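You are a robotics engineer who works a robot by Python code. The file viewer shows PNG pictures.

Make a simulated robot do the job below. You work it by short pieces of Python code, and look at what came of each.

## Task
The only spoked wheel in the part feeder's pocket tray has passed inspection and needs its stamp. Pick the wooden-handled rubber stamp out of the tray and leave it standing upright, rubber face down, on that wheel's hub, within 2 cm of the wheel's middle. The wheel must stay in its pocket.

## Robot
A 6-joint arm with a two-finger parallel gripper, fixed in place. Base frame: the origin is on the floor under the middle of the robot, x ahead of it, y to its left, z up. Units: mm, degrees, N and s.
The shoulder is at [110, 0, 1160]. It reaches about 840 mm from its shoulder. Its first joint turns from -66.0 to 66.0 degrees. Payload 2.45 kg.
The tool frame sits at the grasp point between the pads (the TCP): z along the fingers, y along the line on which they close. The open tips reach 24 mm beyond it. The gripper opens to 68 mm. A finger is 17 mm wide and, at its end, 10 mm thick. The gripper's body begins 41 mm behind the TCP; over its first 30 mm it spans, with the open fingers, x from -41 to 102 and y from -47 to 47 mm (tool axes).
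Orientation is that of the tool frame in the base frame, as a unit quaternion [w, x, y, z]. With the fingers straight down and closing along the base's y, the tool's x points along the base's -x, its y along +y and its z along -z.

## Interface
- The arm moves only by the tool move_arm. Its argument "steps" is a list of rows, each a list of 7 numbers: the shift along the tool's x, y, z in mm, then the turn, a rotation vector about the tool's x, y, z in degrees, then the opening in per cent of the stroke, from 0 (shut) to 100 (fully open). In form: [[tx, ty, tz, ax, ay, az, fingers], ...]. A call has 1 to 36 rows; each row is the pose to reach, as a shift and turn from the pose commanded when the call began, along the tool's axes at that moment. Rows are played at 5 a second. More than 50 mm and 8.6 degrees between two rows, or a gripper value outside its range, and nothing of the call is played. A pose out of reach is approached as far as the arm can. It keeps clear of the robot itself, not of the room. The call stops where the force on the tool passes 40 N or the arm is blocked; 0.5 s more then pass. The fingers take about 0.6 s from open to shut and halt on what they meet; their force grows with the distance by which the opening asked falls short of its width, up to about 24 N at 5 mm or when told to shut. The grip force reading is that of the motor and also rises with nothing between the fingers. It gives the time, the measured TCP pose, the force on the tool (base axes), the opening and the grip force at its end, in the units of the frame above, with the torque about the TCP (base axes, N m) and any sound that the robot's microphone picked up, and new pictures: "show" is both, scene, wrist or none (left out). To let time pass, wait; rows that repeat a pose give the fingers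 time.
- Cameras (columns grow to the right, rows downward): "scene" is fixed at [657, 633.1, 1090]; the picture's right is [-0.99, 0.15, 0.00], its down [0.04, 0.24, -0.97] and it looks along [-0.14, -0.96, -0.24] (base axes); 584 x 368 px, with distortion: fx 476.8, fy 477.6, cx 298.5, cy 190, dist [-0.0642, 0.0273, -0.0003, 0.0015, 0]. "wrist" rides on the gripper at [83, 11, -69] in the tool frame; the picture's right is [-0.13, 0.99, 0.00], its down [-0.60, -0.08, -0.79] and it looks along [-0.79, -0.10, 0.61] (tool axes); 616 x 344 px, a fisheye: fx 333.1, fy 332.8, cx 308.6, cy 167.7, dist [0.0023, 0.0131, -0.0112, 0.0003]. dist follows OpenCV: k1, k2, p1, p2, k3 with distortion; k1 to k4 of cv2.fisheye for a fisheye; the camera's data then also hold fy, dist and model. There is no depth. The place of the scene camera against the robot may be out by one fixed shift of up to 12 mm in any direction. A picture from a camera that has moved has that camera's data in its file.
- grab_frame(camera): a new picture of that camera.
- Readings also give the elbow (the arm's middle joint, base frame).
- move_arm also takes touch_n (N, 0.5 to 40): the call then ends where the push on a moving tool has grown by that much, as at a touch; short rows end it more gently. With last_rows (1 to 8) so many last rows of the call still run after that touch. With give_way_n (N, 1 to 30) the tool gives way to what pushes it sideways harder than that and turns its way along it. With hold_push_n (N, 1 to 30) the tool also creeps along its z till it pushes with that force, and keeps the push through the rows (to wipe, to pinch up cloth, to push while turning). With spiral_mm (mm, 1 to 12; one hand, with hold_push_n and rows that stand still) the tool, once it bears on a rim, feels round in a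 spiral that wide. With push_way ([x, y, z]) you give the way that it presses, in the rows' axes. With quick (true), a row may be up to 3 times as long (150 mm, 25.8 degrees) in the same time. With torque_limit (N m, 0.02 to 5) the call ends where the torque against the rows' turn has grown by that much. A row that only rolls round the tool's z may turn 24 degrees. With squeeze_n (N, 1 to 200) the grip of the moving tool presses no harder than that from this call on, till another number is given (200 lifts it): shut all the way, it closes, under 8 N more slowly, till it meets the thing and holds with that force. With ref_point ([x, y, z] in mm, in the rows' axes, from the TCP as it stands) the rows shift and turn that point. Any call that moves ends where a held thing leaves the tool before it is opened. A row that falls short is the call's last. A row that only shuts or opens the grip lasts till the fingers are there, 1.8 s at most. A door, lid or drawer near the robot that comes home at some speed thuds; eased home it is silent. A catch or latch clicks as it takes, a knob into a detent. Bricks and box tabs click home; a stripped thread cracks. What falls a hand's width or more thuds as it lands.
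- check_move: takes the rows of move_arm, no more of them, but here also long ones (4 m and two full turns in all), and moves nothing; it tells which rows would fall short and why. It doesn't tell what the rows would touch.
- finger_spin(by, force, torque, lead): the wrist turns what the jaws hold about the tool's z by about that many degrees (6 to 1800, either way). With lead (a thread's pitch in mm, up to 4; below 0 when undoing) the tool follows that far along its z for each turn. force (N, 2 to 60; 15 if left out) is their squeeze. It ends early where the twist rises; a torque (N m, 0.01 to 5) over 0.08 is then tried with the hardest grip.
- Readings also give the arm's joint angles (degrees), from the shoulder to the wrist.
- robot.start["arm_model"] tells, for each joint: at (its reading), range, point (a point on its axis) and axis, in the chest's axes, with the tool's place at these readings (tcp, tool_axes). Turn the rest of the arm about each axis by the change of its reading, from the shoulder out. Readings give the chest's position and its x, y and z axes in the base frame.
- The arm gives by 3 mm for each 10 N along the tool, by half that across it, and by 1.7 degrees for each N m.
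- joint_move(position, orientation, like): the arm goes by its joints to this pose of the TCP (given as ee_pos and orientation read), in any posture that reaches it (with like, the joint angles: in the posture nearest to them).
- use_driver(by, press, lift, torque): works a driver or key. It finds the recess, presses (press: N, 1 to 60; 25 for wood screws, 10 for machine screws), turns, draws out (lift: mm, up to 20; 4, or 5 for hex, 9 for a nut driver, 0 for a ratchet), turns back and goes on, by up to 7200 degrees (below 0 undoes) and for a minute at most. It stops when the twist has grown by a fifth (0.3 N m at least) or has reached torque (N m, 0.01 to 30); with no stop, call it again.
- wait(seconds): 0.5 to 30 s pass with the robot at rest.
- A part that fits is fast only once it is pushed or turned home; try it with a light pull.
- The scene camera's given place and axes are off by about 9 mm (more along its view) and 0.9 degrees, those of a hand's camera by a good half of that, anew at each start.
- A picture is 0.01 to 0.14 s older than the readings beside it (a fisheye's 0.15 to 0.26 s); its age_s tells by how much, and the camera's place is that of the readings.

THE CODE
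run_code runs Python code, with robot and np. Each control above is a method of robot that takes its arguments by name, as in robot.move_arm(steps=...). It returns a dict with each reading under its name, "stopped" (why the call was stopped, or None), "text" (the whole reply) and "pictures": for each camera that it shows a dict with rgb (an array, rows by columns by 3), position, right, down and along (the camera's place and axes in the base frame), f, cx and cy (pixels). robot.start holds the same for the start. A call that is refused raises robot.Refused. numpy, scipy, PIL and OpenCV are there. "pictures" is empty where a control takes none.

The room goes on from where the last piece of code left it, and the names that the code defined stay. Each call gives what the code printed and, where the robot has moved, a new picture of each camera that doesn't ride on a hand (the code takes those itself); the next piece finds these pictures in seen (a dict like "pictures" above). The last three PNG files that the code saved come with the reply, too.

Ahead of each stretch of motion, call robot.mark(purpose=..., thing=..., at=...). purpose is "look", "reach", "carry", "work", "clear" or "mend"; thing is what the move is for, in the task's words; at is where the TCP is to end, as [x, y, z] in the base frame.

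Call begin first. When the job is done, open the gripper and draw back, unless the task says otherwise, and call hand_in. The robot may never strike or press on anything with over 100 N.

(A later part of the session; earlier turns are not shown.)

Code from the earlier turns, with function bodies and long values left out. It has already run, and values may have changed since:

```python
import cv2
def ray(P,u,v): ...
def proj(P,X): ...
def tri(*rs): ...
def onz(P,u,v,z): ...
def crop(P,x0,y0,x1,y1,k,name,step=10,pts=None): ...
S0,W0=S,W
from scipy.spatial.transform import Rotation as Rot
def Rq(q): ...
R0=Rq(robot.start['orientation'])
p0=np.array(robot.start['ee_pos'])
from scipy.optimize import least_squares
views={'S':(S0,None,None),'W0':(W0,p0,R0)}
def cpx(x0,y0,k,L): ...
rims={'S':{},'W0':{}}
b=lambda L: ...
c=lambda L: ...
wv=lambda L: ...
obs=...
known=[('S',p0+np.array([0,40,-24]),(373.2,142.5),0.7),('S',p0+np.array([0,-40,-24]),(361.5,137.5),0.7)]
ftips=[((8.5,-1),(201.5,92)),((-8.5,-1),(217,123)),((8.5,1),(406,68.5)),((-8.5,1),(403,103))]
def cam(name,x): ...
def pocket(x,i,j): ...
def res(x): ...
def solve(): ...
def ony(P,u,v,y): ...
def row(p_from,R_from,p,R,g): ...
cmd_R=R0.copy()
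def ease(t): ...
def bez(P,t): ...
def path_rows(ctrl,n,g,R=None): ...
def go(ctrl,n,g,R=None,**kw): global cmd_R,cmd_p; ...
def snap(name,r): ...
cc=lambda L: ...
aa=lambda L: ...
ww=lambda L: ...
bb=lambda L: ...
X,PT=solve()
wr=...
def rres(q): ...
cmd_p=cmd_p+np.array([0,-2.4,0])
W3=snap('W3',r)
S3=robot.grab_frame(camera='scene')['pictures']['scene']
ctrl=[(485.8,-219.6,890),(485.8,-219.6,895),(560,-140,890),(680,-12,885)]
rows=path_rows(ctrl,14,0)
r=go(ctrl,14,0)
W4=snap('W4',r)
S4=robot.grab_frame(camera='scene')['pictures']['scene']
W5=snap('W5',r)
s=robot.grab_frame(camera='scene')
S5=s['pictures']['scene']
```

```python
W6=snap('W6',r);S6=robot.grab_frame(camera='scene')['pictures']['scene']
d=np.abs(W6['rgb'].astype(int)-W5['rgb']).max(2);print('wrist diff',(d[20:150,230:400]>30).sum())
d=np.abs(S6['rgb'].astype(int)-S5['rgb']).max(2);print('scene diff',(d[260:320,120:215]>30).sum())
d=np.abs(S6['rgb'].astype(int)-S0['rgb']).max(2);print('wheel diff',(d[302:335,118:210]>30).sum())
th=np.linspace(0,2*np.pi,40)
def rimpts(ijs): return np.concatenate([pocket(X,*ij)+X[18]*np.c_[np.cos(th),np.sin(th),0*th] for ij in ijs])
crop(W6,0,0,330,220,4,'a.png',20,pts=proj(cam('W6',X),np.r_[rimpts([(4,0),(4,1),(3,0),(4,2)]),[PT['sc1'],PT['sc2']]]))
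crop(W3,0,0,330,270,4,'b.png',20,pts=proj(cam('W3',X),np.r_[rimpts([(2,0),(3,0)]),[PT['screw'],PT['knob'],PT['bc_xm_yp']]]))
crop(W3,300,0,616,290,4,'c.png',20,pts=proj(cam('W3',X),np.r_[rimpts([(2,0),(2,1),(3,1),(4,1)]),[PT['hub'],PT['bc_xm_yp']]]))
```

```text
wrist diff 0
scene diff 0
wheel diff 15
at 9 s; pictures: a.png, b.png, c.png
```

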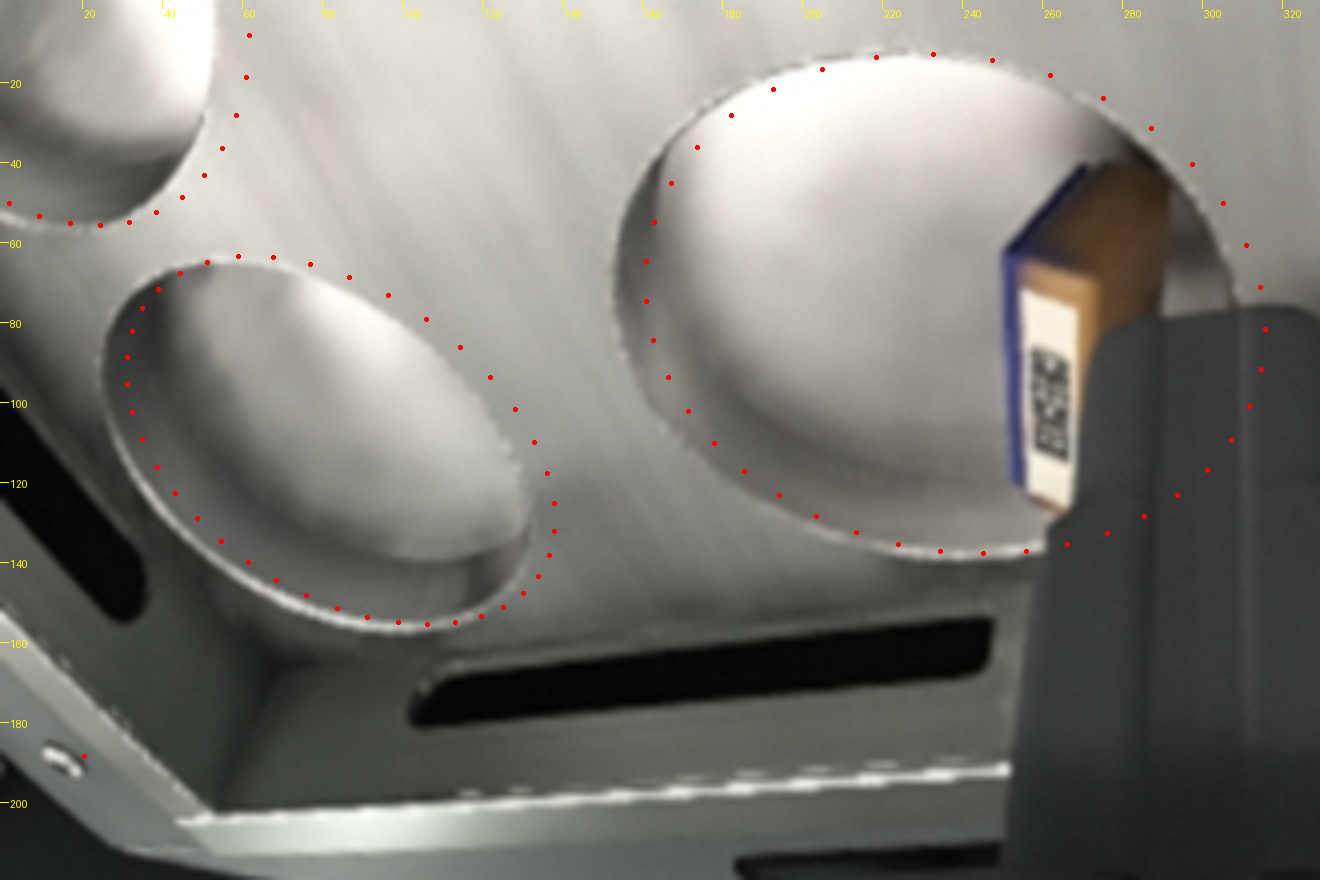

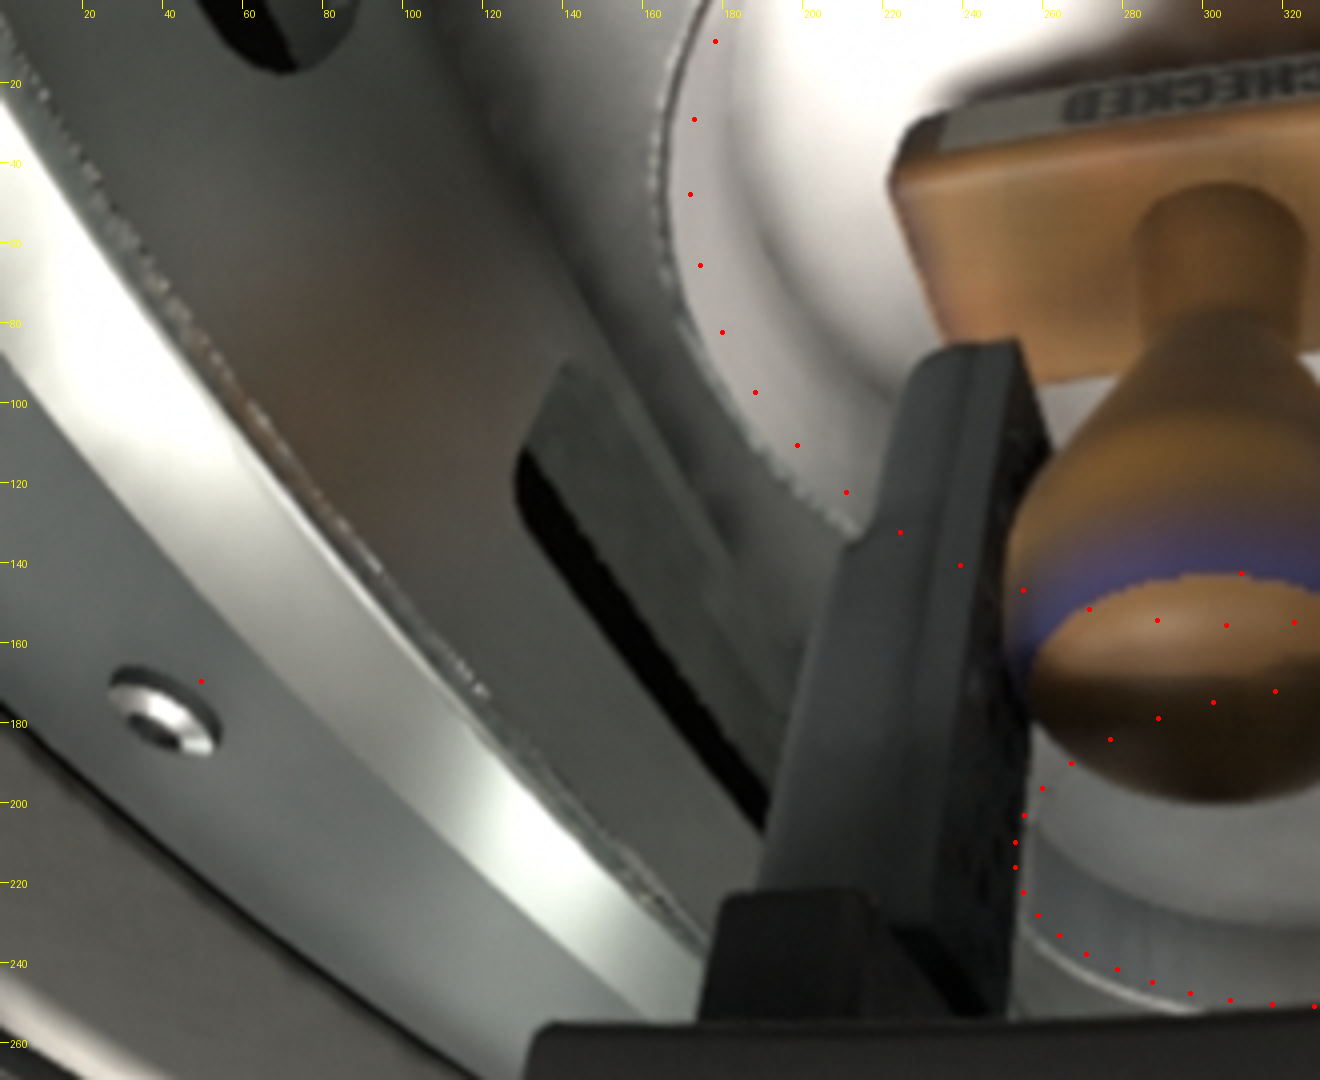

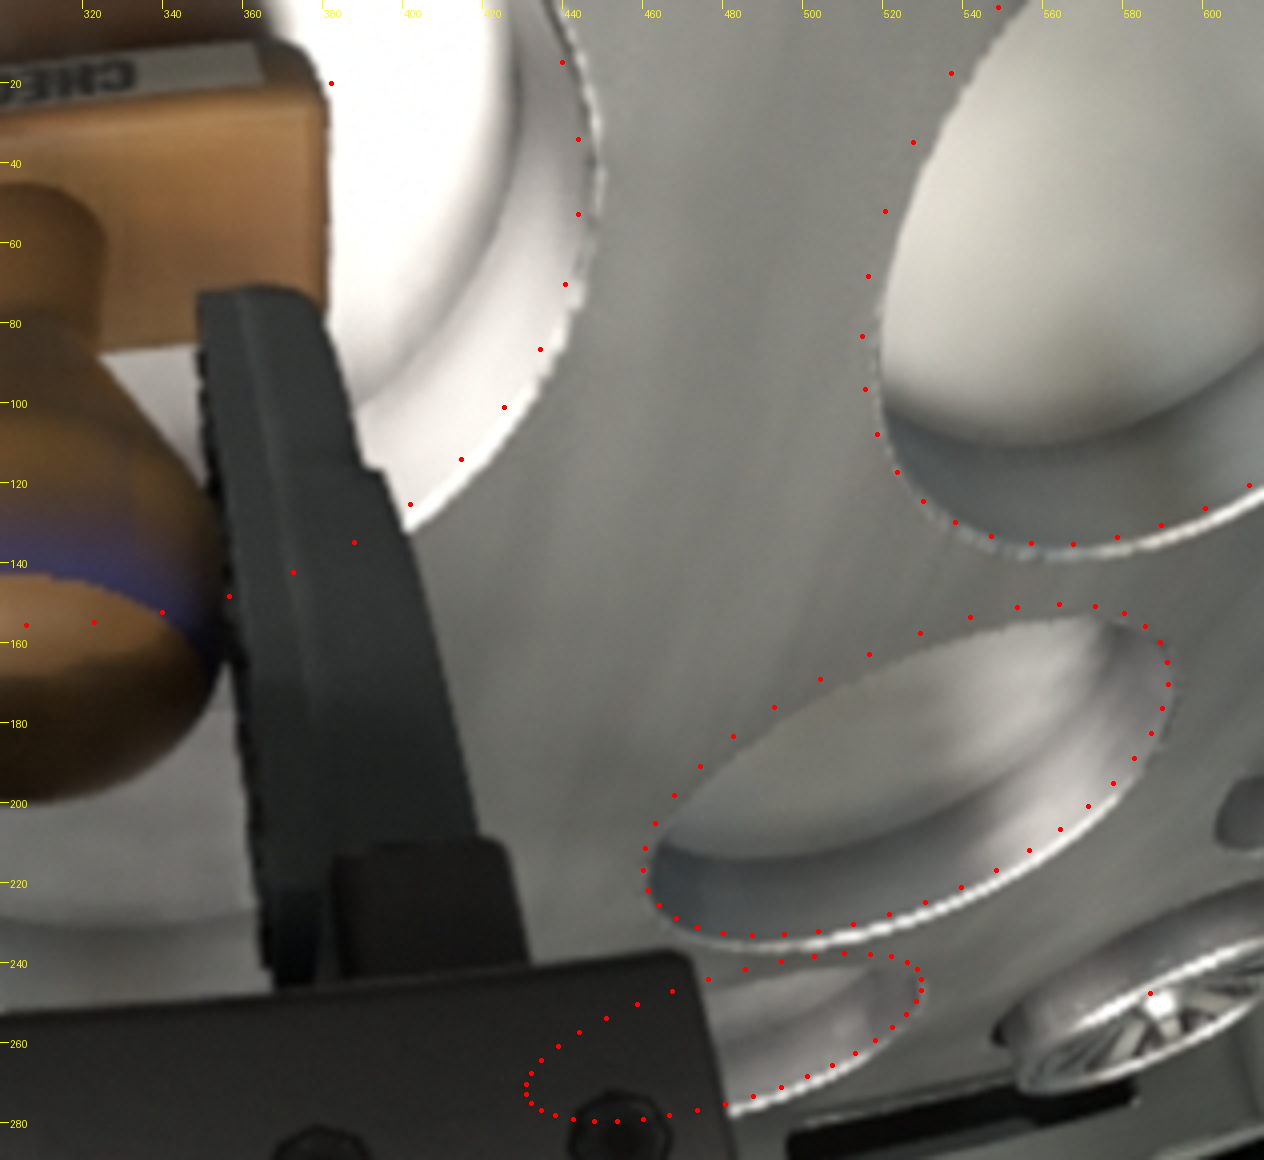

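```python
q4=lambda L:cpx(0,0,4,L);q3=lambda L:cpx(300,0,4,L);q6=lambda L:cpx(330,0,6,L)
rims['W6']={(4,0):q4([(101,370),(235,258),(531,510),(400,629),(165,520),(420,345)]),(4,1):q4([(613,285),(910,52),(965,554),(1200,205),(720,475),(700,112)]),(3,0):q4([(216,30),(75,227),(175,180)]),(4,2):q6([(208,400),(330,105),(1060,80)])}
rims['W3']={(2,0):q4([(657,170),(765,460),(845,523)])+q3([(601,160),(575,295),(430,510)]),(2,1):q3([(878,360),(1070,555),(1250,500),(965,80)]),(3,1):q3([(646,880),(790,947),(1172,690),(1080,616),(1050,850)]),(4,1):q3([(740,1108),(925,995)]),(3,0):q4([(1100,982)])}
obs['screw']['W3']=(40.5,178);obs['sc2']['W6']=(15.5,189.5);obs['hub']['W6']=(448.8,71.3);obs['hub']['W3']=(589,250.5);obs['knob']['W3']=(304,148)
p6=views['W6'][1];p3=views['W3'][1]
known+=[('S',p6+np.array([0,9,-24]),(203,238.5),0.7),('S',p3+np.array([0,24,-24]),(311.7,236),0.7)]
VN=['W0','W1','W3','W6'];SIG={'W1':5}
off={}
def cam(name,x):
    P,p,R=views[name];Q=dict(P)
    if p is None: dR=Rot.from_rotvec(np.radians(x[0:3])).as_matrix();dp=x[3:6];pos=P['position']
    else:
        dR=Rot.from_rotvec(R@np.radians(x[6:9])).as_matrix();dp=R@x[9:12]+off.get(name,0)
        pos=0.5*(P['position']+p+R@np.array([83,11.3,-68.8]))
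    for k in('right','down','along'):Q[k]=dR@P[k]
    Q['position']=pos+dp;return Q
def rays(P,uv):
    K=np.array([[P['f'],0,P['cx']],[0,P['fy'],P['cy']],[0,0,1.]]);pt=np.array(uv,float).reshape(-1,1,2)
    n=(cv2.fisheye.undistortPoints if P['model']=='fisheye' else cv2.undistortPoints)(pt,K,np.array(P['dist'],float)).reshape(-1,2)
    return n[:,:1]*P['right']+n[:,1:]*P['down']+P['along']
def circ_res(C,L,c0,rad):
    L=np.array(L,float)
    def f(L):
        d=rays(C,L);Xs=C['position']+d*((c0[2]-C['position'][2])/d[:,2:]);return np.linalg.norm(Xs-c0,axis=1)-rad
    e=f(L);return e/(np.hypot(f(L+[.2,0])-e,f(L+[0,.2])-e)/.2)
def res(x):
    r=list(x[0:3]/0.7)+list(x[3:6]/9)+list(x[6:9]/0.4)+list(x[9:12]/4.5)+[(x[19]-35)/2]
    b0=20+3*len(obs)
    for k,n in enumerate(VN): off[n]=x[b0+3*k:b0+3*k+3].copy();r+=list(off[n]/SIG.get(n,0.8))
    C={n:cam(n,x) for n in VN+['S']}
    for n,d in rims.items():
        for ij,L in d.items(): r+=list(circ_res(C[n],L,pocket(x,*ij),x[18])/0.6)
    for k,(nm,d) in enumerate(obs.items()):
        for n,uv in d.items(): r+=list((proj(C[n],x[20+3*k:23+3*k])[0]-uv)/(1.5 if nm in('estop','knob','hub') else 0.7))
    for n,Xk,uv,s_ in known: r+=list((proj(C[n],Xk)[0]-uv)/s_)
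    for (fx,sg),uv in ftips: r+=list((proj(C['W0'],p0+off['W0']+R0@np.array([fx,sg*x[19],24]))[0]-uv)/2.0)
    return np.array(r)
def solve():
    x0=np.r_[np.zeros(12),490,-218,765,0,125,150,53,35,np.concatenate([tri(*[ray(views[n][0],*uv) for n,uv in d.items()])[0] for d in obs.values()]),np.zeros(3*len(VN))]
    o=least_squares(res,x0,loss='soft_l1',f_scale=2);x=o.x;res(x)
    sd=np.sqrt(np.diag(np.linalg.inv(o.jac.T@o.jac)))
    print('rms',np.sqrt(np.mean(o.fun**2)),'max',np.abs(o.fun).max());print('scene',x[:6],'wrist',x[6:12],sd[6:12]);print('tray',x[12:20],sd[12:20]);print(off)
    PT={nm:x[20+3*k:23+3*k] for k,nm in enumerate(obs)}
    for k,nm in enumerate(obs): print(nm,PT[nm],sd[20+3*k:23+3*k])
    print('pockets',pocket(x,4,1),pocket(x,4,2));print('tips',o.fun[-8:]*2,'known',o.fun[-8-2*len(known):-8]*.7)
    return x,PT
X,PT=solve()
wr['W6']=q6([(275,480),(800,43),(1155,340),(650,798),(400,735),(1000,665),(450,160),(1050,135)])
o=least_squares(lambda q:np.concatenate([circ_res(cam(n,X),L,q[:3],q[3]) for n,L in wr.items()]),[732,76,787,52]);print('wheel',o.x,np.abs(o.fun).max());WH=o.x
for n,uv,ij in [('W1',cc([(1170,430)])[0],(3,0)),('W3',q3([(1040,445)])[0],(2,1)),('W6',q4([(430,560)])[0],(4,0)),('S',c([(380,287)])[0],(1,1))]:
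    C=cam(n,X);c0=pocket(X,*ij)
    print(least_squares(lambda z:np.linalg.norm(onz(C,*uv,z[0])[:2]-c0[:2])-X[18],[750]).x)
```

```text
rms 0.6571224399498815 max 3.310857419406143
scene [-0.03 -0.35 -1.21 -6.2   4.43  0.64] wrist [-0.33 -0.17  0.52 -8.96 -0.03  3.9 ] [0.06 0.08 0.13 0.6  0.44 0.72]
tray [ 485.01 -218.2   773.89    0.06  123.68  145.19   54.8    35.26] [0.51 0.65 0.6  0.14 0.31 0.37 0.14 0.45]
{'W0': array([-0.03, -0.32, -0.39]), 'W1': array([-1.61, -0.54,  2.71]), 'W3': array([ 0.41,  0.17, -0.23]), 'W6': array([-0.69,  0.33, -0.14])}
screw [ 480.57 -325.36  816.98] [0.78 0.93 0.77]
sc1 [ 729.66 -325.3   816.41] [1.6  1.39 1.21]
sc2 [ 769.99 -325.36  816.82] [1.24 1.47 0.96]
r1 [ 478.38 -366.34  825.59] [0.96 1.08 1.01]
r2 [ 610.   -366.02  825.5 ] [1.54 1.22 1.21]
r3 [ 749.49 -364.92  824.58] [1.75 1.49 1.3 ]
estop [ 329.21 -385.96  910.79] [1.66 2.52 3.18]
green [ 377.7  -388.56  890.3 ] [1.18 1.29 1.45]
hub [732.    72.19 783.87] [1.45 1.4  1.29]
bc_xp_ym [ 499.05 -248.19  767.8 ] [0.97 0.78 1.25]
bc_xm_yp [ 470.47 -188.07  767.17] [0.83 0.76 1.25]
knob [ 485.49 -218.65  812.81] [1.81 0.78 1.78]
bc_xp_yp [ 498.94 -187.94  768.01] [0.94 0.78 1.29]
bc_xm_ym [ 473.34 -249.24  761.96] [1.31 0.78 2.16]
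pockets [732.2  -72.73 773.89] [732.04  72.45 773.89]
tips [-0.   -0.51 -0.03  1.63 -0.14 -0.92 -0.    2.06] known [-0.02  0.48 -0.16  0.16  0.43  0.1  -0.32 -0.33  0.26  0.56  0.23 -0.07]
wheel [732.61  72.82 789.64  50.47] 0.9583437791908026
[750.89]
[751.58]
[751.65]
[752.97]
at 9 s; pictures: none, as the robot has not moved
```

```python
# stamp frame: origin mid of rubber face, z to the knob, label on -x
feat=[('W6',(-13.7,29.5,0),(249.8,62.5)),('W6',(13.7,29.5,0),(269.5,40.5)),('W6',(-13.7,-29.5,0),(252.3,120.5)),('W6',(-14,29.8,15.8),(273.5,69.5)),
('S',(-14,29.8,15.8),(183.8,282)),('S',(0,0,62),(150.9,288.7)),('W6',(0,0,62),(341,114.5)),('W6',(0,0,78),(366.5,123))]
def sres(q,feat):
    R=Rot.from_rotvec(q[3:6]).as_matrix()
    return np.concatenate([proj(cam(n,X),q[:3]+R@np.array(p,float))[0]-uv for n,p,uv in feat])
a=np.array([.2,.9,.37]);a/=np.linalg.norm(a);yy=np.cross([0,0,1],a);yy/=np.linalg.norm(yy);Ri=np.c_[np.cross(yy,a),yy,a]
o=least_squares(sres,np.r_[735,-50,764,Rot.from_matrix(Ri).as_rotvec()],args=(feat,));print(o.fun)
sp=o.x[:3];sR=Rot.from_rotvec(o.x[3:]).as_matrix();print(sp,'\n',sR);K=sp+62*sR[:,2];print('knob',K,'elev',np.degrees(np.arcsin(sR[2,2])),'az',np.degrees(np.arctan2(sR[1,2],sR[0,2])))
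prof=[(16,7.8),(25,7.5),(34,7.8),(42,10),(50,13),(56,15),(62,15.8),(66,15),(70,12),(75,6),(78,0)]
def stamp_pts(n=16):
    t=np.linspace(0,2*np.pi,n,endpoint=False)
    P=[np.c_[r_*np.cos(t),r_*np.sin(t),h+0*t] for h,r_ in prof]
    P.append(np.array([(x,y,z) for x in(-14.2,14.2) for y in np.linspace(-30,30,7) for z in(0,16)]))
    return np.concatenate(P)
M=sp+stamp_pts()@sR.T
crop(W6,230,20,400,160,6,'a.png',10,pts=proj(cam('W6',X),M))
crop(S6,120,255,215,320,10,'b.png',5,pts=proj(cam('S',X),M))
crop(W3,200,0,410,220,5,'c.png',20,pts=proj(cam('W3',X),stamp_pts()+[485,-218.5,751.7]))
```

```text
[-0.72 -1.05  1.12 -2.15 -0.35  1.84 -1.86 -0.13 -2.1  -2.12 -0.55  3.19  2.23  0.14 -0.82  0.94]
[739.58 -53.18 766.83] 
 [[ 0.   -0.97  0.26]
 [ 0.41  0.24  0.88]
 [-0.91  0.1   0.4 ]]
knob [755.54   1.39 791.56] elev 23.50884083057728 az 73.69933982744874
at 9 s; pictures: a.png, b.png, c.png
```

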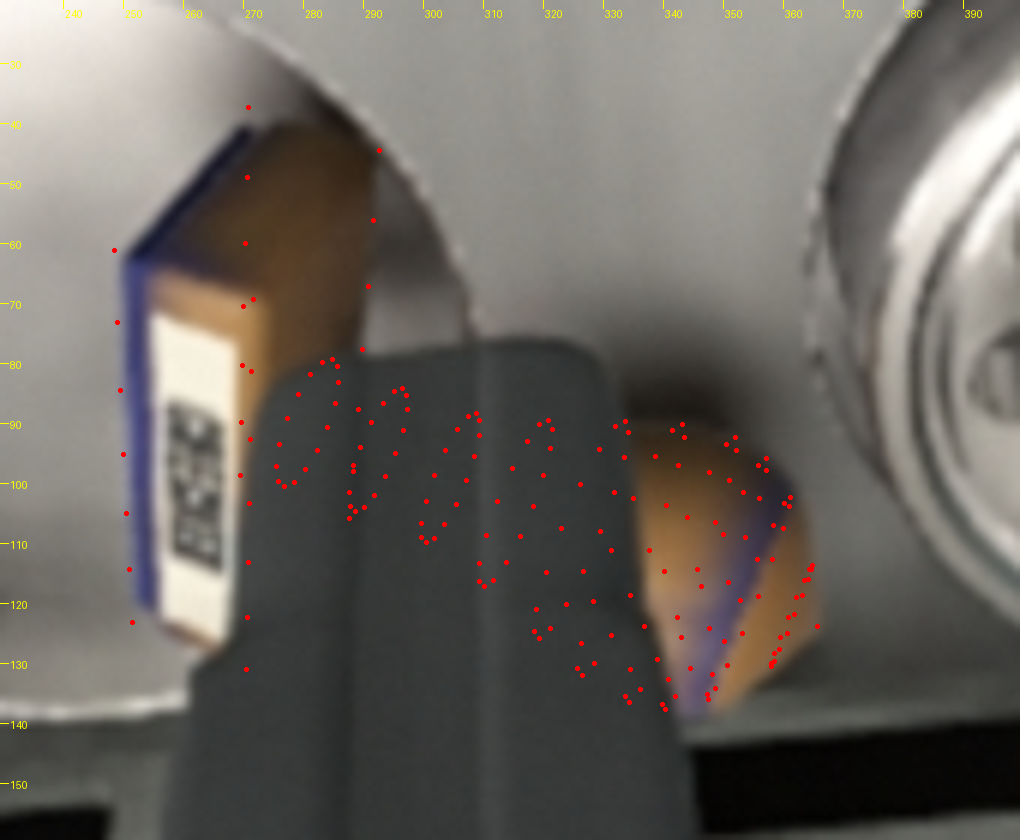

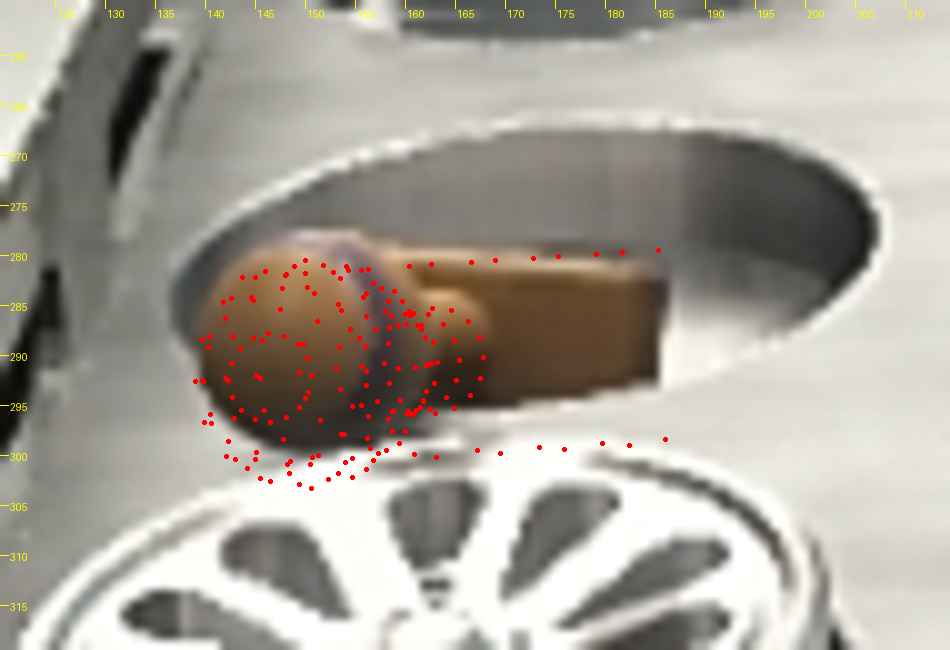

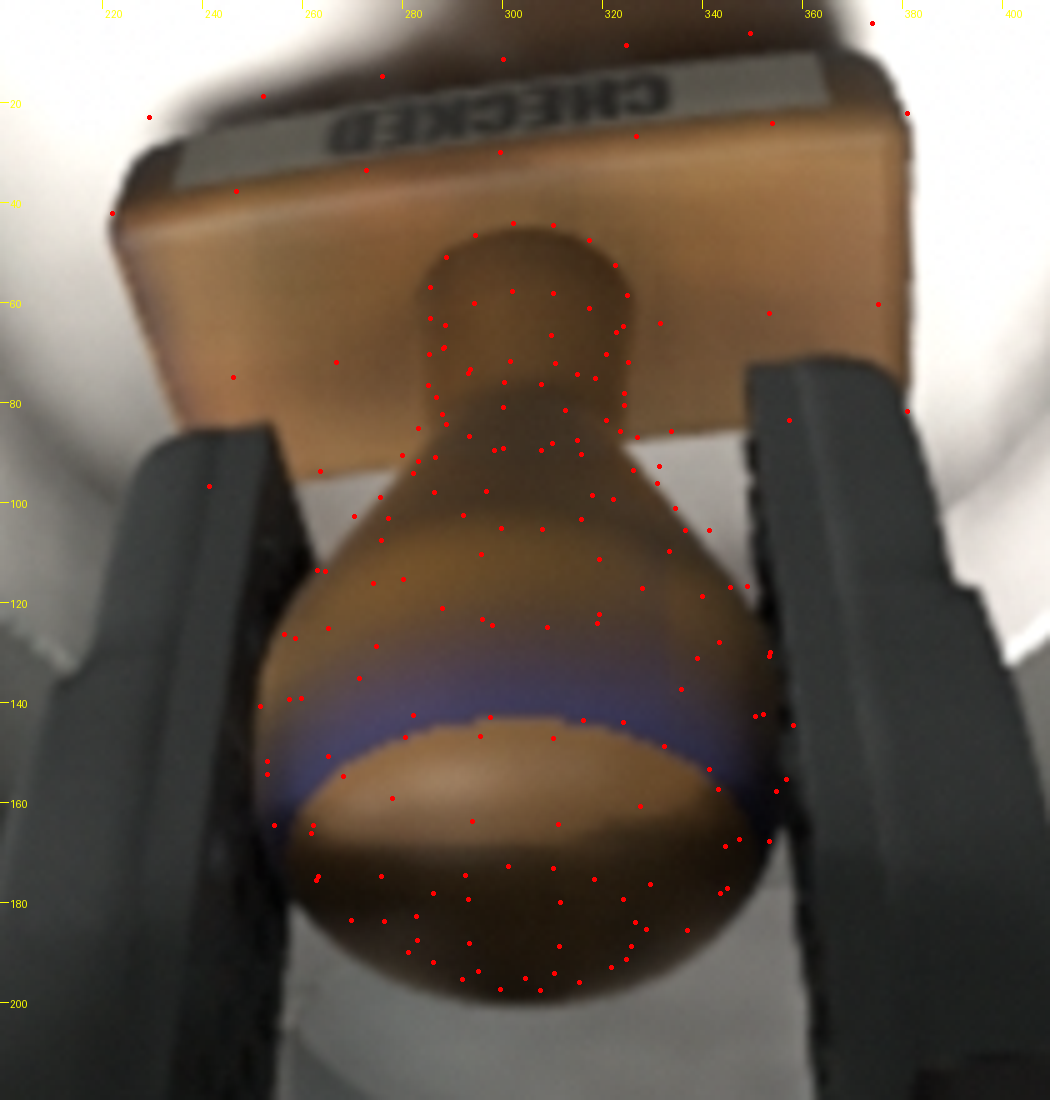

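```python
Kt=tri(ray(cam('S',X),150.9,288.7),ray(cam('W6',X),341,114.5));print(Kt)
feat2=[('W6',(-13.2,29,0),(249.8,62.5)),('W6',(13.2,29,0),(269.5,40.5)),('W6',(-13.2,-29,0),(252.3,120.5)),('W6',(-13.5,29.3,16.5),(273.5,69.5)),('S',(-13.5,29.3,16.5),(183.8,282))]+3*[('S',(0,0,62),(150.9,288.7)),('W6',(0,0,62),(341,114.5))]
o=least_squares(sres,np.r_[sp,Rot.from_matrix(sR).as_rotvec()],args=(feat2,));print(o.fun)
sp=o.x[:3];sR=Rot.from_rotvec(o.x[3:]).as_matrix();K=sp+62*sR[:,2];a=sR[:,2]
print(sp,'knob',K,'elev',np.degrees(np.arcsin(sR[2,2])),'az',np.degrees(np.arctan2(sR[1,2],sR[0,2])),sR[:,1])
C6=cam('W6',X);print('wall foot',onz(C6,68,166,773.9),onz(C6,526,122,773.9),'wall top',onz(C6,53,203,816.5),onz(C6,250,191,816.5),onz(C6,548,164,816.5))
am=robot.start['arm_model'];chest=np.array(robot.start['chest position'])
def fk(q):
    R=np.eye(3);t=np.zeros(3)
    for i in range(7):
        if i==2:continue
        Ri=Rot.from_rotvec(np.array(am['axis'][i])*np.radians(q[i]-am['at'][i])).as_matrix();pt=np.array(am['point'][i])
        t=t+R@(pt-Ri@pt);R=R@Ri
    return chest+R@np.array(am['tcp'])+t,R@np.array(am['tool_axes']).T
def ik(p,R,q0):
    def f(q):
        pp,RR=fk(q);return np.r_[pp-p,300*Rot.from_matrix(RR.T@R).as_rotvec(),q[2]]
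    o=least_squares(f,q0);return o.x,np.abs(o.fun).max()
qn=np.array(r['joint angles']);print(fk(qn)[0])
def graspR(alpha,lean,beta=0):
    al,le=np.radians([alpha,lean]);c_=np.array([np.cos(le)*np.cos(al),np.cos(le)*np.sin(al),np.sin(le)])
    xx=np.array([-np.sin(al),np.cos(al),0]);R=np.c_[xx,c_,np.cross(xx,c_)]
    return R@Rot.from_euler('y',-beta,degrees=True).as_matrix()
for al,le,be in[(-16,8,0),(-16,10,8),(-16,12,15)]:
    Rg=graspR(al,le,be);pg=K-11*Rg[:,2]
    F=np.array([pg+Rg@[x,y,z] for x in(-8.5,8.5) for y in(-32,-22,22,32) for z in(24,20,16,12,8)])
    low=F[F[:,2]<791]
    print(al,le,be,'t',Rg[:,2],'offeq',np.degrees(np.arcsin(Rg[:,1]@a)),'theta',np.degrees(np.arccos(-Rg[:,2]@a)),'minz',F[:,2].min(),'maxx',F[:,0].max(),'wheel clr',np.linalg.norm(low[:,:2]-WH[:2],axis=1).min()-WH[3],ik(pg,Rg,qn))
```

```text
(array([753.84,  -0.31, 794.66]), [1.2, 1.2])
[-1.54 -1.91  0.69 -1.3  -0.48  0.99 -2.31 -0.53 -2.12 -1.83  0.1   1.71  0.96  1.1   0.1   1.71  0.96  1.1   0.1   1.71  0.96  1.1 ]
[739.65 -53.4  766.57] knob [754.61   0.49 793.33] elev 25.573863626915703 az 74.49240793853586 [-0.97  0.23  0.08]
wall foot [ 792.87 -281.73  773.9 ] [794.87 159.75 773.9 ] wall top [ 797.96 -286.9   816.5 ] [798.75 -71.56 816.5 ] [799.21 163.89 816.5 ]
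[678.3  -11.95 887.2 ]
-16 8 0 t [ 0.13 -0.04 -0.99] offeq 3.0037217375802063 theta 64.62428749943744 minz 776.0031726959883 maxx 789.1488607916166 wheel clr 5.319668442684133 (array([ -0.68,  87.53,  -0.  ,  36.03,  -3.04,  48.82, 108.52]), np.float64(3.143441063002683e-10))
-16 10 8 t [ 0.13 -0.18 -0.98] offeq 3.8603674450293637 theta 56.78065869256898 minz 773.9305480383584 maxx 789.0665608659126 wheel clr 4.943250388983607 (array([ -3.15,  88.92,  -0.  ,  33.71, -13.91,  51.38, 117.99]), np.float64(5.547917680814862e-11))
-16 12 15 t [ 0.12 -0.3  -0.94] offeq 4.713162697868636 theta 49.99426315081564 minz 772.2425008931277 maxx 788.9789094028054 wheel clr 4.8579993396165975 (array([ -5.26,  91.34,   0.  ,  29.86, -22.45,  55.31, 125.17]), np.float64(1.3773160389973782e-09))
at 9 s; pictures: none, as the robot has not moved
```

```python
K=np.array([754.2,0.2,794.0]);a=K-sp;a/=np.linalg.norm(a)
Rg=graspR(-16,8,2);pg=K-12*Rg[:,2]
def align(u,v):
    w=np.cross(u,v);return Rot.from_rotvec(w/np.linalg.norm(w)*np.arccos(np.clip(u@v,-1,1))).as_matrix()
sR=align(sR[:,2],a)@sR
Rup=align(a,np.array([0,0,1.]))
def ground(P):
    z=np.full(len(P),773.9)
    for ij in[(4,1)]: z[np.linalg.norm(P[:,:2]-pocket(X,*ij)[:2],axis=1)<53]=751.7
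    z[np.linalg.norm(P[:,:2]-WH[:2],axis=1)<53]=790
    z[(P[:,0]>793)|(P[:,1]>158)]=817;z[P[:,0]>850]=850
    return z
hand=np.array([(x,y,z) for x in(-41,0,102) for y in(-47,47) for z in(-41,-71)]+[(x,y,z) for x in(-50,50) for y in(-60,60) for z in(-100,-177,-220)])
for psi in(0,-20,-35,-50):
    Rf=Rot.from_euler('z',psi,degrees=True).as_matrix()@Rup@Rg
    rv=Rot.from_matrix(Rg.T@Rf).as_rotvec();q=ik(pg,Rg,qn)[0];print('psi',psi,'turn',np.degrees(np.linalg.norm(rv)),'t',Rf[:,2],'y',Rf[:,1])
    loc=(sp+stamp_pts()@sR.T-K)@Rg
    for s_ in list(np.linspace(0,1,9))+[2]:
        k=bez([K,K+[-3,-6,70],[745,5,900],[WH[0],WH[1],872]],s_) if s_<=1 else np.array([WH[0],WH[1],848])
        R=Rg@Rot.from_rotvec(rv*ease(min(s_,1))).as_matrix();p=k-12*R[:,2];q,e=ik(p,R,q)
        P=k+loc@R.T;H=p+hand@R.T
        print('  ',k,q.round(0),round(e,1),'stamp clr %.0f hand clr %.0f'%((P[:,2]-ground(P)).min(),(H[:,2]-ground(H)).min()))
```

```text
psi 0 turn 63.71348280351183 t [ 0.36  0.8  -0.47] y [ 0.92 -0.39  0.05]
   [754.2   0.2 794. ] [ -1.  88.   0.  35.  -6.  50. 111.] 0.0 stamp clr -0 hand clr 32
   [752.92  -1.18 818.6 ] [ -0.  82.   0.  42.  -2.  48. 108.] 0.0 stamp clr 22 hand clr 61
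   [751.3   -0.52 839.66] [  2.  77.  -0.  49.   7.  45. 101.] 0.0 stamp clr 25 hand clr 94
   [749.32   2.66 856.82] [ 4. 74.  0. 54. 23. 43. 88.] 0.0 stamp clr 30 hand clr 115
   [746.93   8.83 869.75] [ 7. 72.  0. 58. 41. 45. 72.] 0.0 stamp clr 34 hand clr 116
   [744.1   18.46 878.08] [ 9. 73.  0. 60. 58. 50. 60.] 0.0 stamp clr 40 hand clr 112
   [740.79  32.02 881.47] [10. 74. -0. 60. 70. 55. 52.] 0.0 stamp clr 28 hand clr 104
   [736.97  49.98 879.56] [10. 76. -0. 61. 77. 59. 47.] 0.0 stamp clr 27 hand clr 95
   [732.61  72.82 872.  ] [ 8. 77. -0. 62. 82. 59. 44.] 0.0 stamp clr 20 hand clr 85
   [732.61  72.82 848.  ] [ 8. 81. -0. 59. 82. 59. 43.] 0.0 stamp clr -4 hand clr 61
psi -20 turn 66.46228370701344 t [ 0.62  0.63 -0.47] y [ 0.73 -0.68  0.05]
   [754.2   0.2 794. ] [ -1.  88.   0.  35.  -6.  50. 111.] 0.0 stamp clr -0 hand clr 32
   [752.92  -1.18 818.6 ] [ -0.  82.   0.  43.  -3.  47. 109.] 0.0 stamp clr 23 hand clr 62
   [751.3   -0.52 839.66] [  1.  76.   0.  51.   6.  42. 104.] 0.0 stamp clr 26 hand clr 95
   [749.32   2.66 856.82] [ 4. 71.  0. 59. 23. 36. 92.] 0.0 stamp clr 29 hand clr 112
   [746.93   8.83 869.75] [ 6. 68.  0. 66. 47. 34. 74.] 0.0 stamp clr 36 hand clr 113
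   [744.1   18.46 878.08] [ 8. 67. -0. 72. 72. 36. 55.] 0.0 stamp clr 25 hand clr 109
   [740.79  32.02 881.47] [ 8. 68. -0. 75. 91. 41. 42.] 0.0 stamp clr 28 hand clr 103
   [736.97  49.98 879.56] [  8.  69.   0.  78. 102.  45.  34.] 0.0 stamp clr 27 hand clr 94
   [732.61  72.82 872.  ] [  5.  70.  -0.  79. 109.  46.  30.] 0.0 stamp clr 20 hand clr 85
   [732.61  72.82 848.  ] [  5.  74.  -0.  76. 110.  47.  29.] 0.0 stamp clr -4 hand clr 61
psi -35 turn 71.79661404427026 t [ 0.76  0.45 -0.47] y [ 0.53 -0.84  0.05]
   [754.2   0.2 794. ] [ -1.  88.   0.  35.  -6.  50. 111.] 0.0 stamp clr -0 hand clr 32
   [752.92  -1.18 818.6 ] [ -1.  82.  -0.  43.  -3.  47. 110.] 0.0 stamp clr 23 hand clr 62
   [751.3   -0.52 839.66] [  1.  75.  -0.  53.   5.  40. 107.] 0.0 stamp clr 29 hand clr 96
   [749.32   2.66 856.82] [ 3. 70. -0. 62. 22. 31. 97.] 0.0 stamp clr 28 hand clr 111
   [746.93   8.83 869.75] [ 5. 66. -0. 71. 52. 25. 75.] 0.0 stamp clr 35 hand clr 111
   [744.1   18.46 878.08] [ 6. 65.  0. 78. 88. 26. 47.] 0.0 stamp clr 24 hand clr 107
   [740.79  32.02 881.47] [  6.  65.  -0.  83. 113.  33.  30.] 0.0 stamp clr 27 hand clr 101
   [736.97  49.98 879.56] [  4.  66.  -0.  86. 127.  39.  22.] 0.0 stamp clr 27 hand clr 94
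   [732.61  72.82 872.  ] [  2.  67.  -0.  87. 134.  41.  18.] 0.0 stamp clr 20 hand clr 85
   [732.61  72.82 848.  ] [  2.  71.  -0.  84. 135.  42.  16.] 0.0 stamp clr -4 hand clr 61
psi -50 turn 79.32974642426593 t [ 0.85  0.24 -0.47] y [ 0.3  -0.95  0.05]
   [754.2   0.2 794. ] [ -1.  88.   0.  35.  -6.  50. 111.] 0.0 stamp clr -0 hand clr 32
   [752.92  -1.18 818.6 ] [ -1.  81.  -0.  44.  -4.  46. 111.] 0.0 stamp clr 23 hand clr 62
   [751.3   -0.52 839.66] [  1.  75.   0.  54.   3.  38. 110.] 0.0 stamp clr 28 hand clr 96
   [749.32   2.66 856.82] [  2.  69.  -0.  65.  19.  27. 104.] 0.0 stamp clr 28 hand clr 109
   [746.93   8.83 869.75] [ 3. 65.  0. 75. 56. 17. 77.] 0.0 stamp clr 34 hand clr 109
   [744.1   18.46 878.08] [  3.  63.   0.  83. 112.  19.  32.] 0.0 stamp clr 23 hand clr 105
   [740.79  32.02 881.47] [  2.  63.  -0.  88. 142.  28.  13.] 0.0 stamp clr 27 hand clr 100
   [736.97  49.98 879.56] [ -0.  64.  -0.  90. 155.  36.   7.] 0.0 stamp clr 27 hand clr 94
   [732.61  72.82 872.  ] [ -3.  66.   0.  91. 163.  39.   5.] 0.0 stamp clr 20 hand clr 85
   [732.61  72.82 848.  ] [ -3.  70.   0.  88. 163.  40.   4.] 0.0 stamp clr -4 hand clr 61
at 9 s; pictures: none, as the robot has not moved
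```

```python
robot.mark(purpose='mend',thing='wooden-handled rubber stamp',at=[float(v) for v in pg])
pre=K-48*Rg[:,2]
_e=ease
def trap(t,f=0.25):
    v=1/(1-f)
    return v*t*t/(2*f) if t<f else (1-v*(1-t)**2/(2*f) if t>1-f else v*(t-f/2))
ease=trap
ctrl=[pre-45*Rg[:,2],pre]
rows=path_rows(ctrl,18,66);print(robot.check_move(steps=rows)['text'])
r=go(ctrl,18,66)
ease=_e
import time;time.sleep(0.6)
W7=snap('W7',r);S7=robot.grab_frame(camera='scene')['pictures']['scene']
M=sp+stamp_pts()@sR.T
print(cmd_p,Rot.from_matrix(cmd_R.T@Rq(r['orientation'])).as_rotvec(degrees=True))
crop(W7,200,0,430,170,6,'a.png',10,pts=proj(cam('W7',X),np.r_[M[-28:],[K]]))
crop(S7,110,220,215,320,10,'b.png',10,pts=proj(cam('S',X),[K]+[cmd_p+cmd_R@[8.5,y,24] for y in(-22.4,22.4)]))
```

```text
every row is in reach
time_s: 12.9
ee_pos: [748.2, 4.2, 839.9]
orientation: [-0.003, 0.001, 1.0, -0.002]
force: [0.0, -0.2, 0.1]
moment: [0.0, 0.0, -0.03]
opening: 45.1
gripper_force: 0.1
joint angles: [-0.4, 88.1, 0.0, 27.8, -0.2, 64.3, 0.6]
elbow: [428.8, 0.5, 1143.4]
joints allow a turn about the tool's z of: [170.0, -170.0]
chest position: [109.9, 0.4, 1160.2]
chest axes: [[1.0, 0.0, 0.0], [0.0, 1.0, 0.0], [0.0, 0.0, 1.0]]
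[748.24   3.65 841.5 ] [ 0.    0.11 -0.  ]
at 13 s; pictures: scene, w.png, a.png, b.png
```

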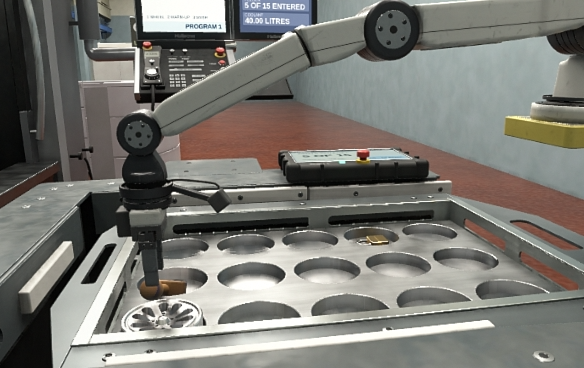

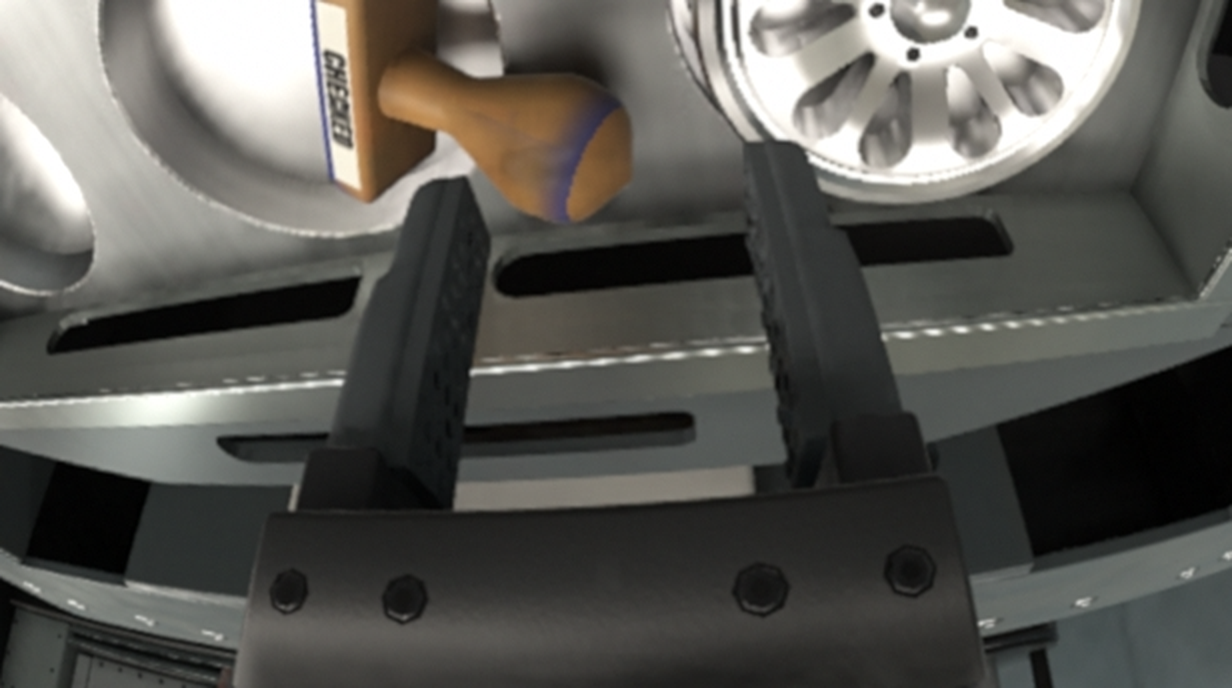

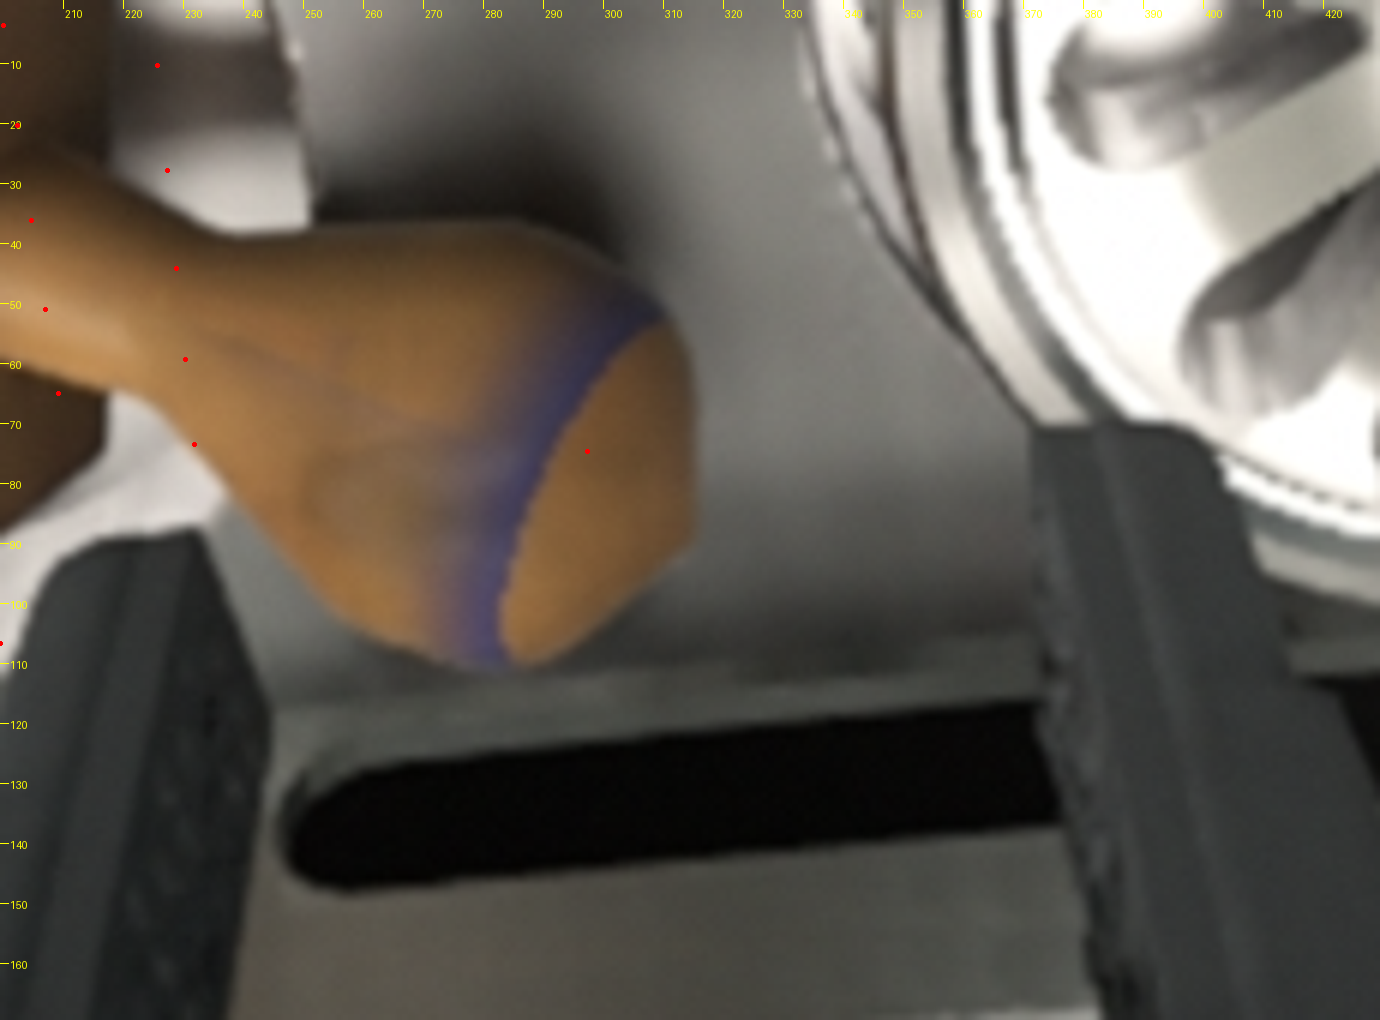

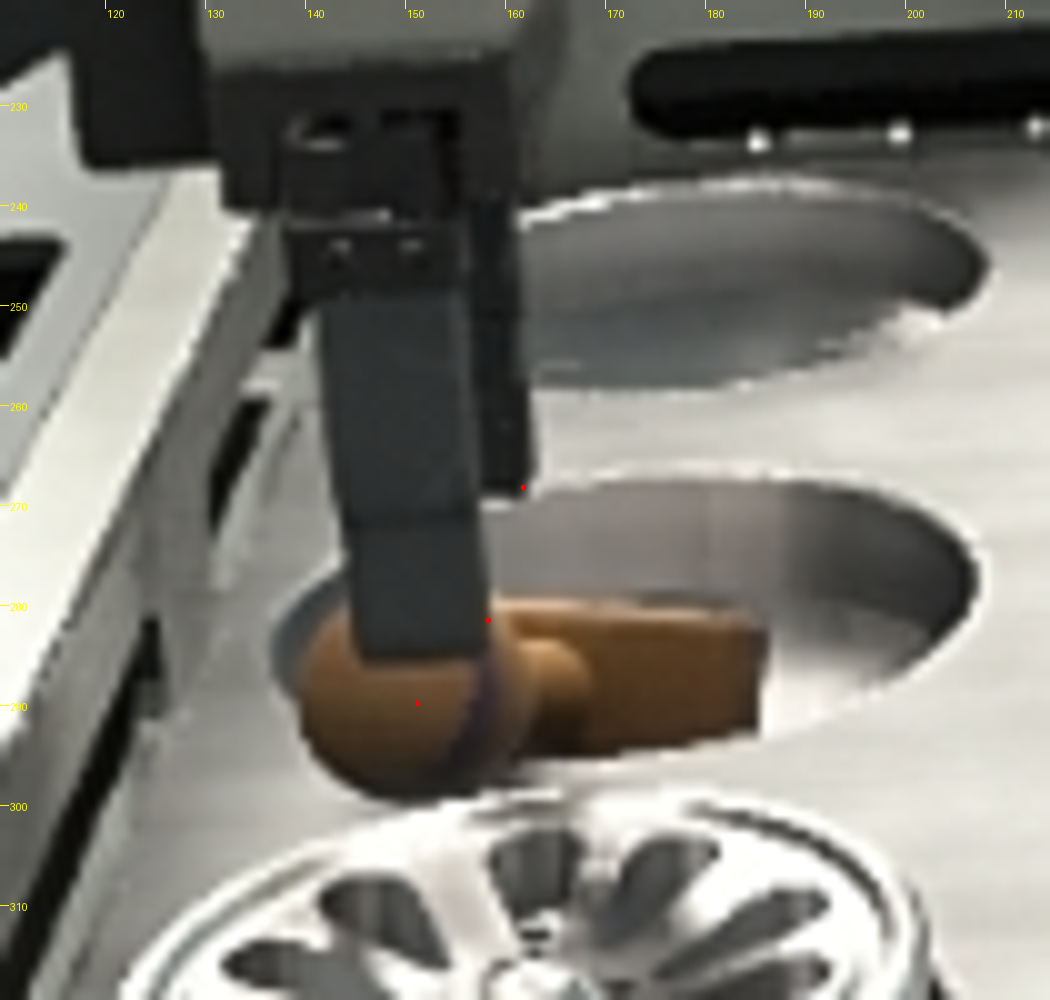

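```python
W8=snap('W8',r);S8=robot.grab_frame(camera='scene')['pictures']['scene']
print((np.abs(W8['rgb'].astype(int)-W7['rgb']).max(2)>30).sum(),views['W8'][1],W8['position'])
crop(W8,30,0,330,140,5,'a.png',10,pts=proj(cam('W8',X),rimpts([(4,1),(4,0)])))
crop(W8,320,0,616,140,5,'b.png',10,pts=proj(cam('W8',X),np.r_[rimpts([(4,2)]),WH[:3]+WH[3]*np.c_[np.cos(th),np.sin(th),0*th],[PT['hub']]]))
crop(S8,130,260,200,310,16,'w.png',5)
```

```text
0 [748.2   4.2 839.9] [665.1  16.3 908.4]
at 13 s; pictures: a.png, b.png, w.png
```

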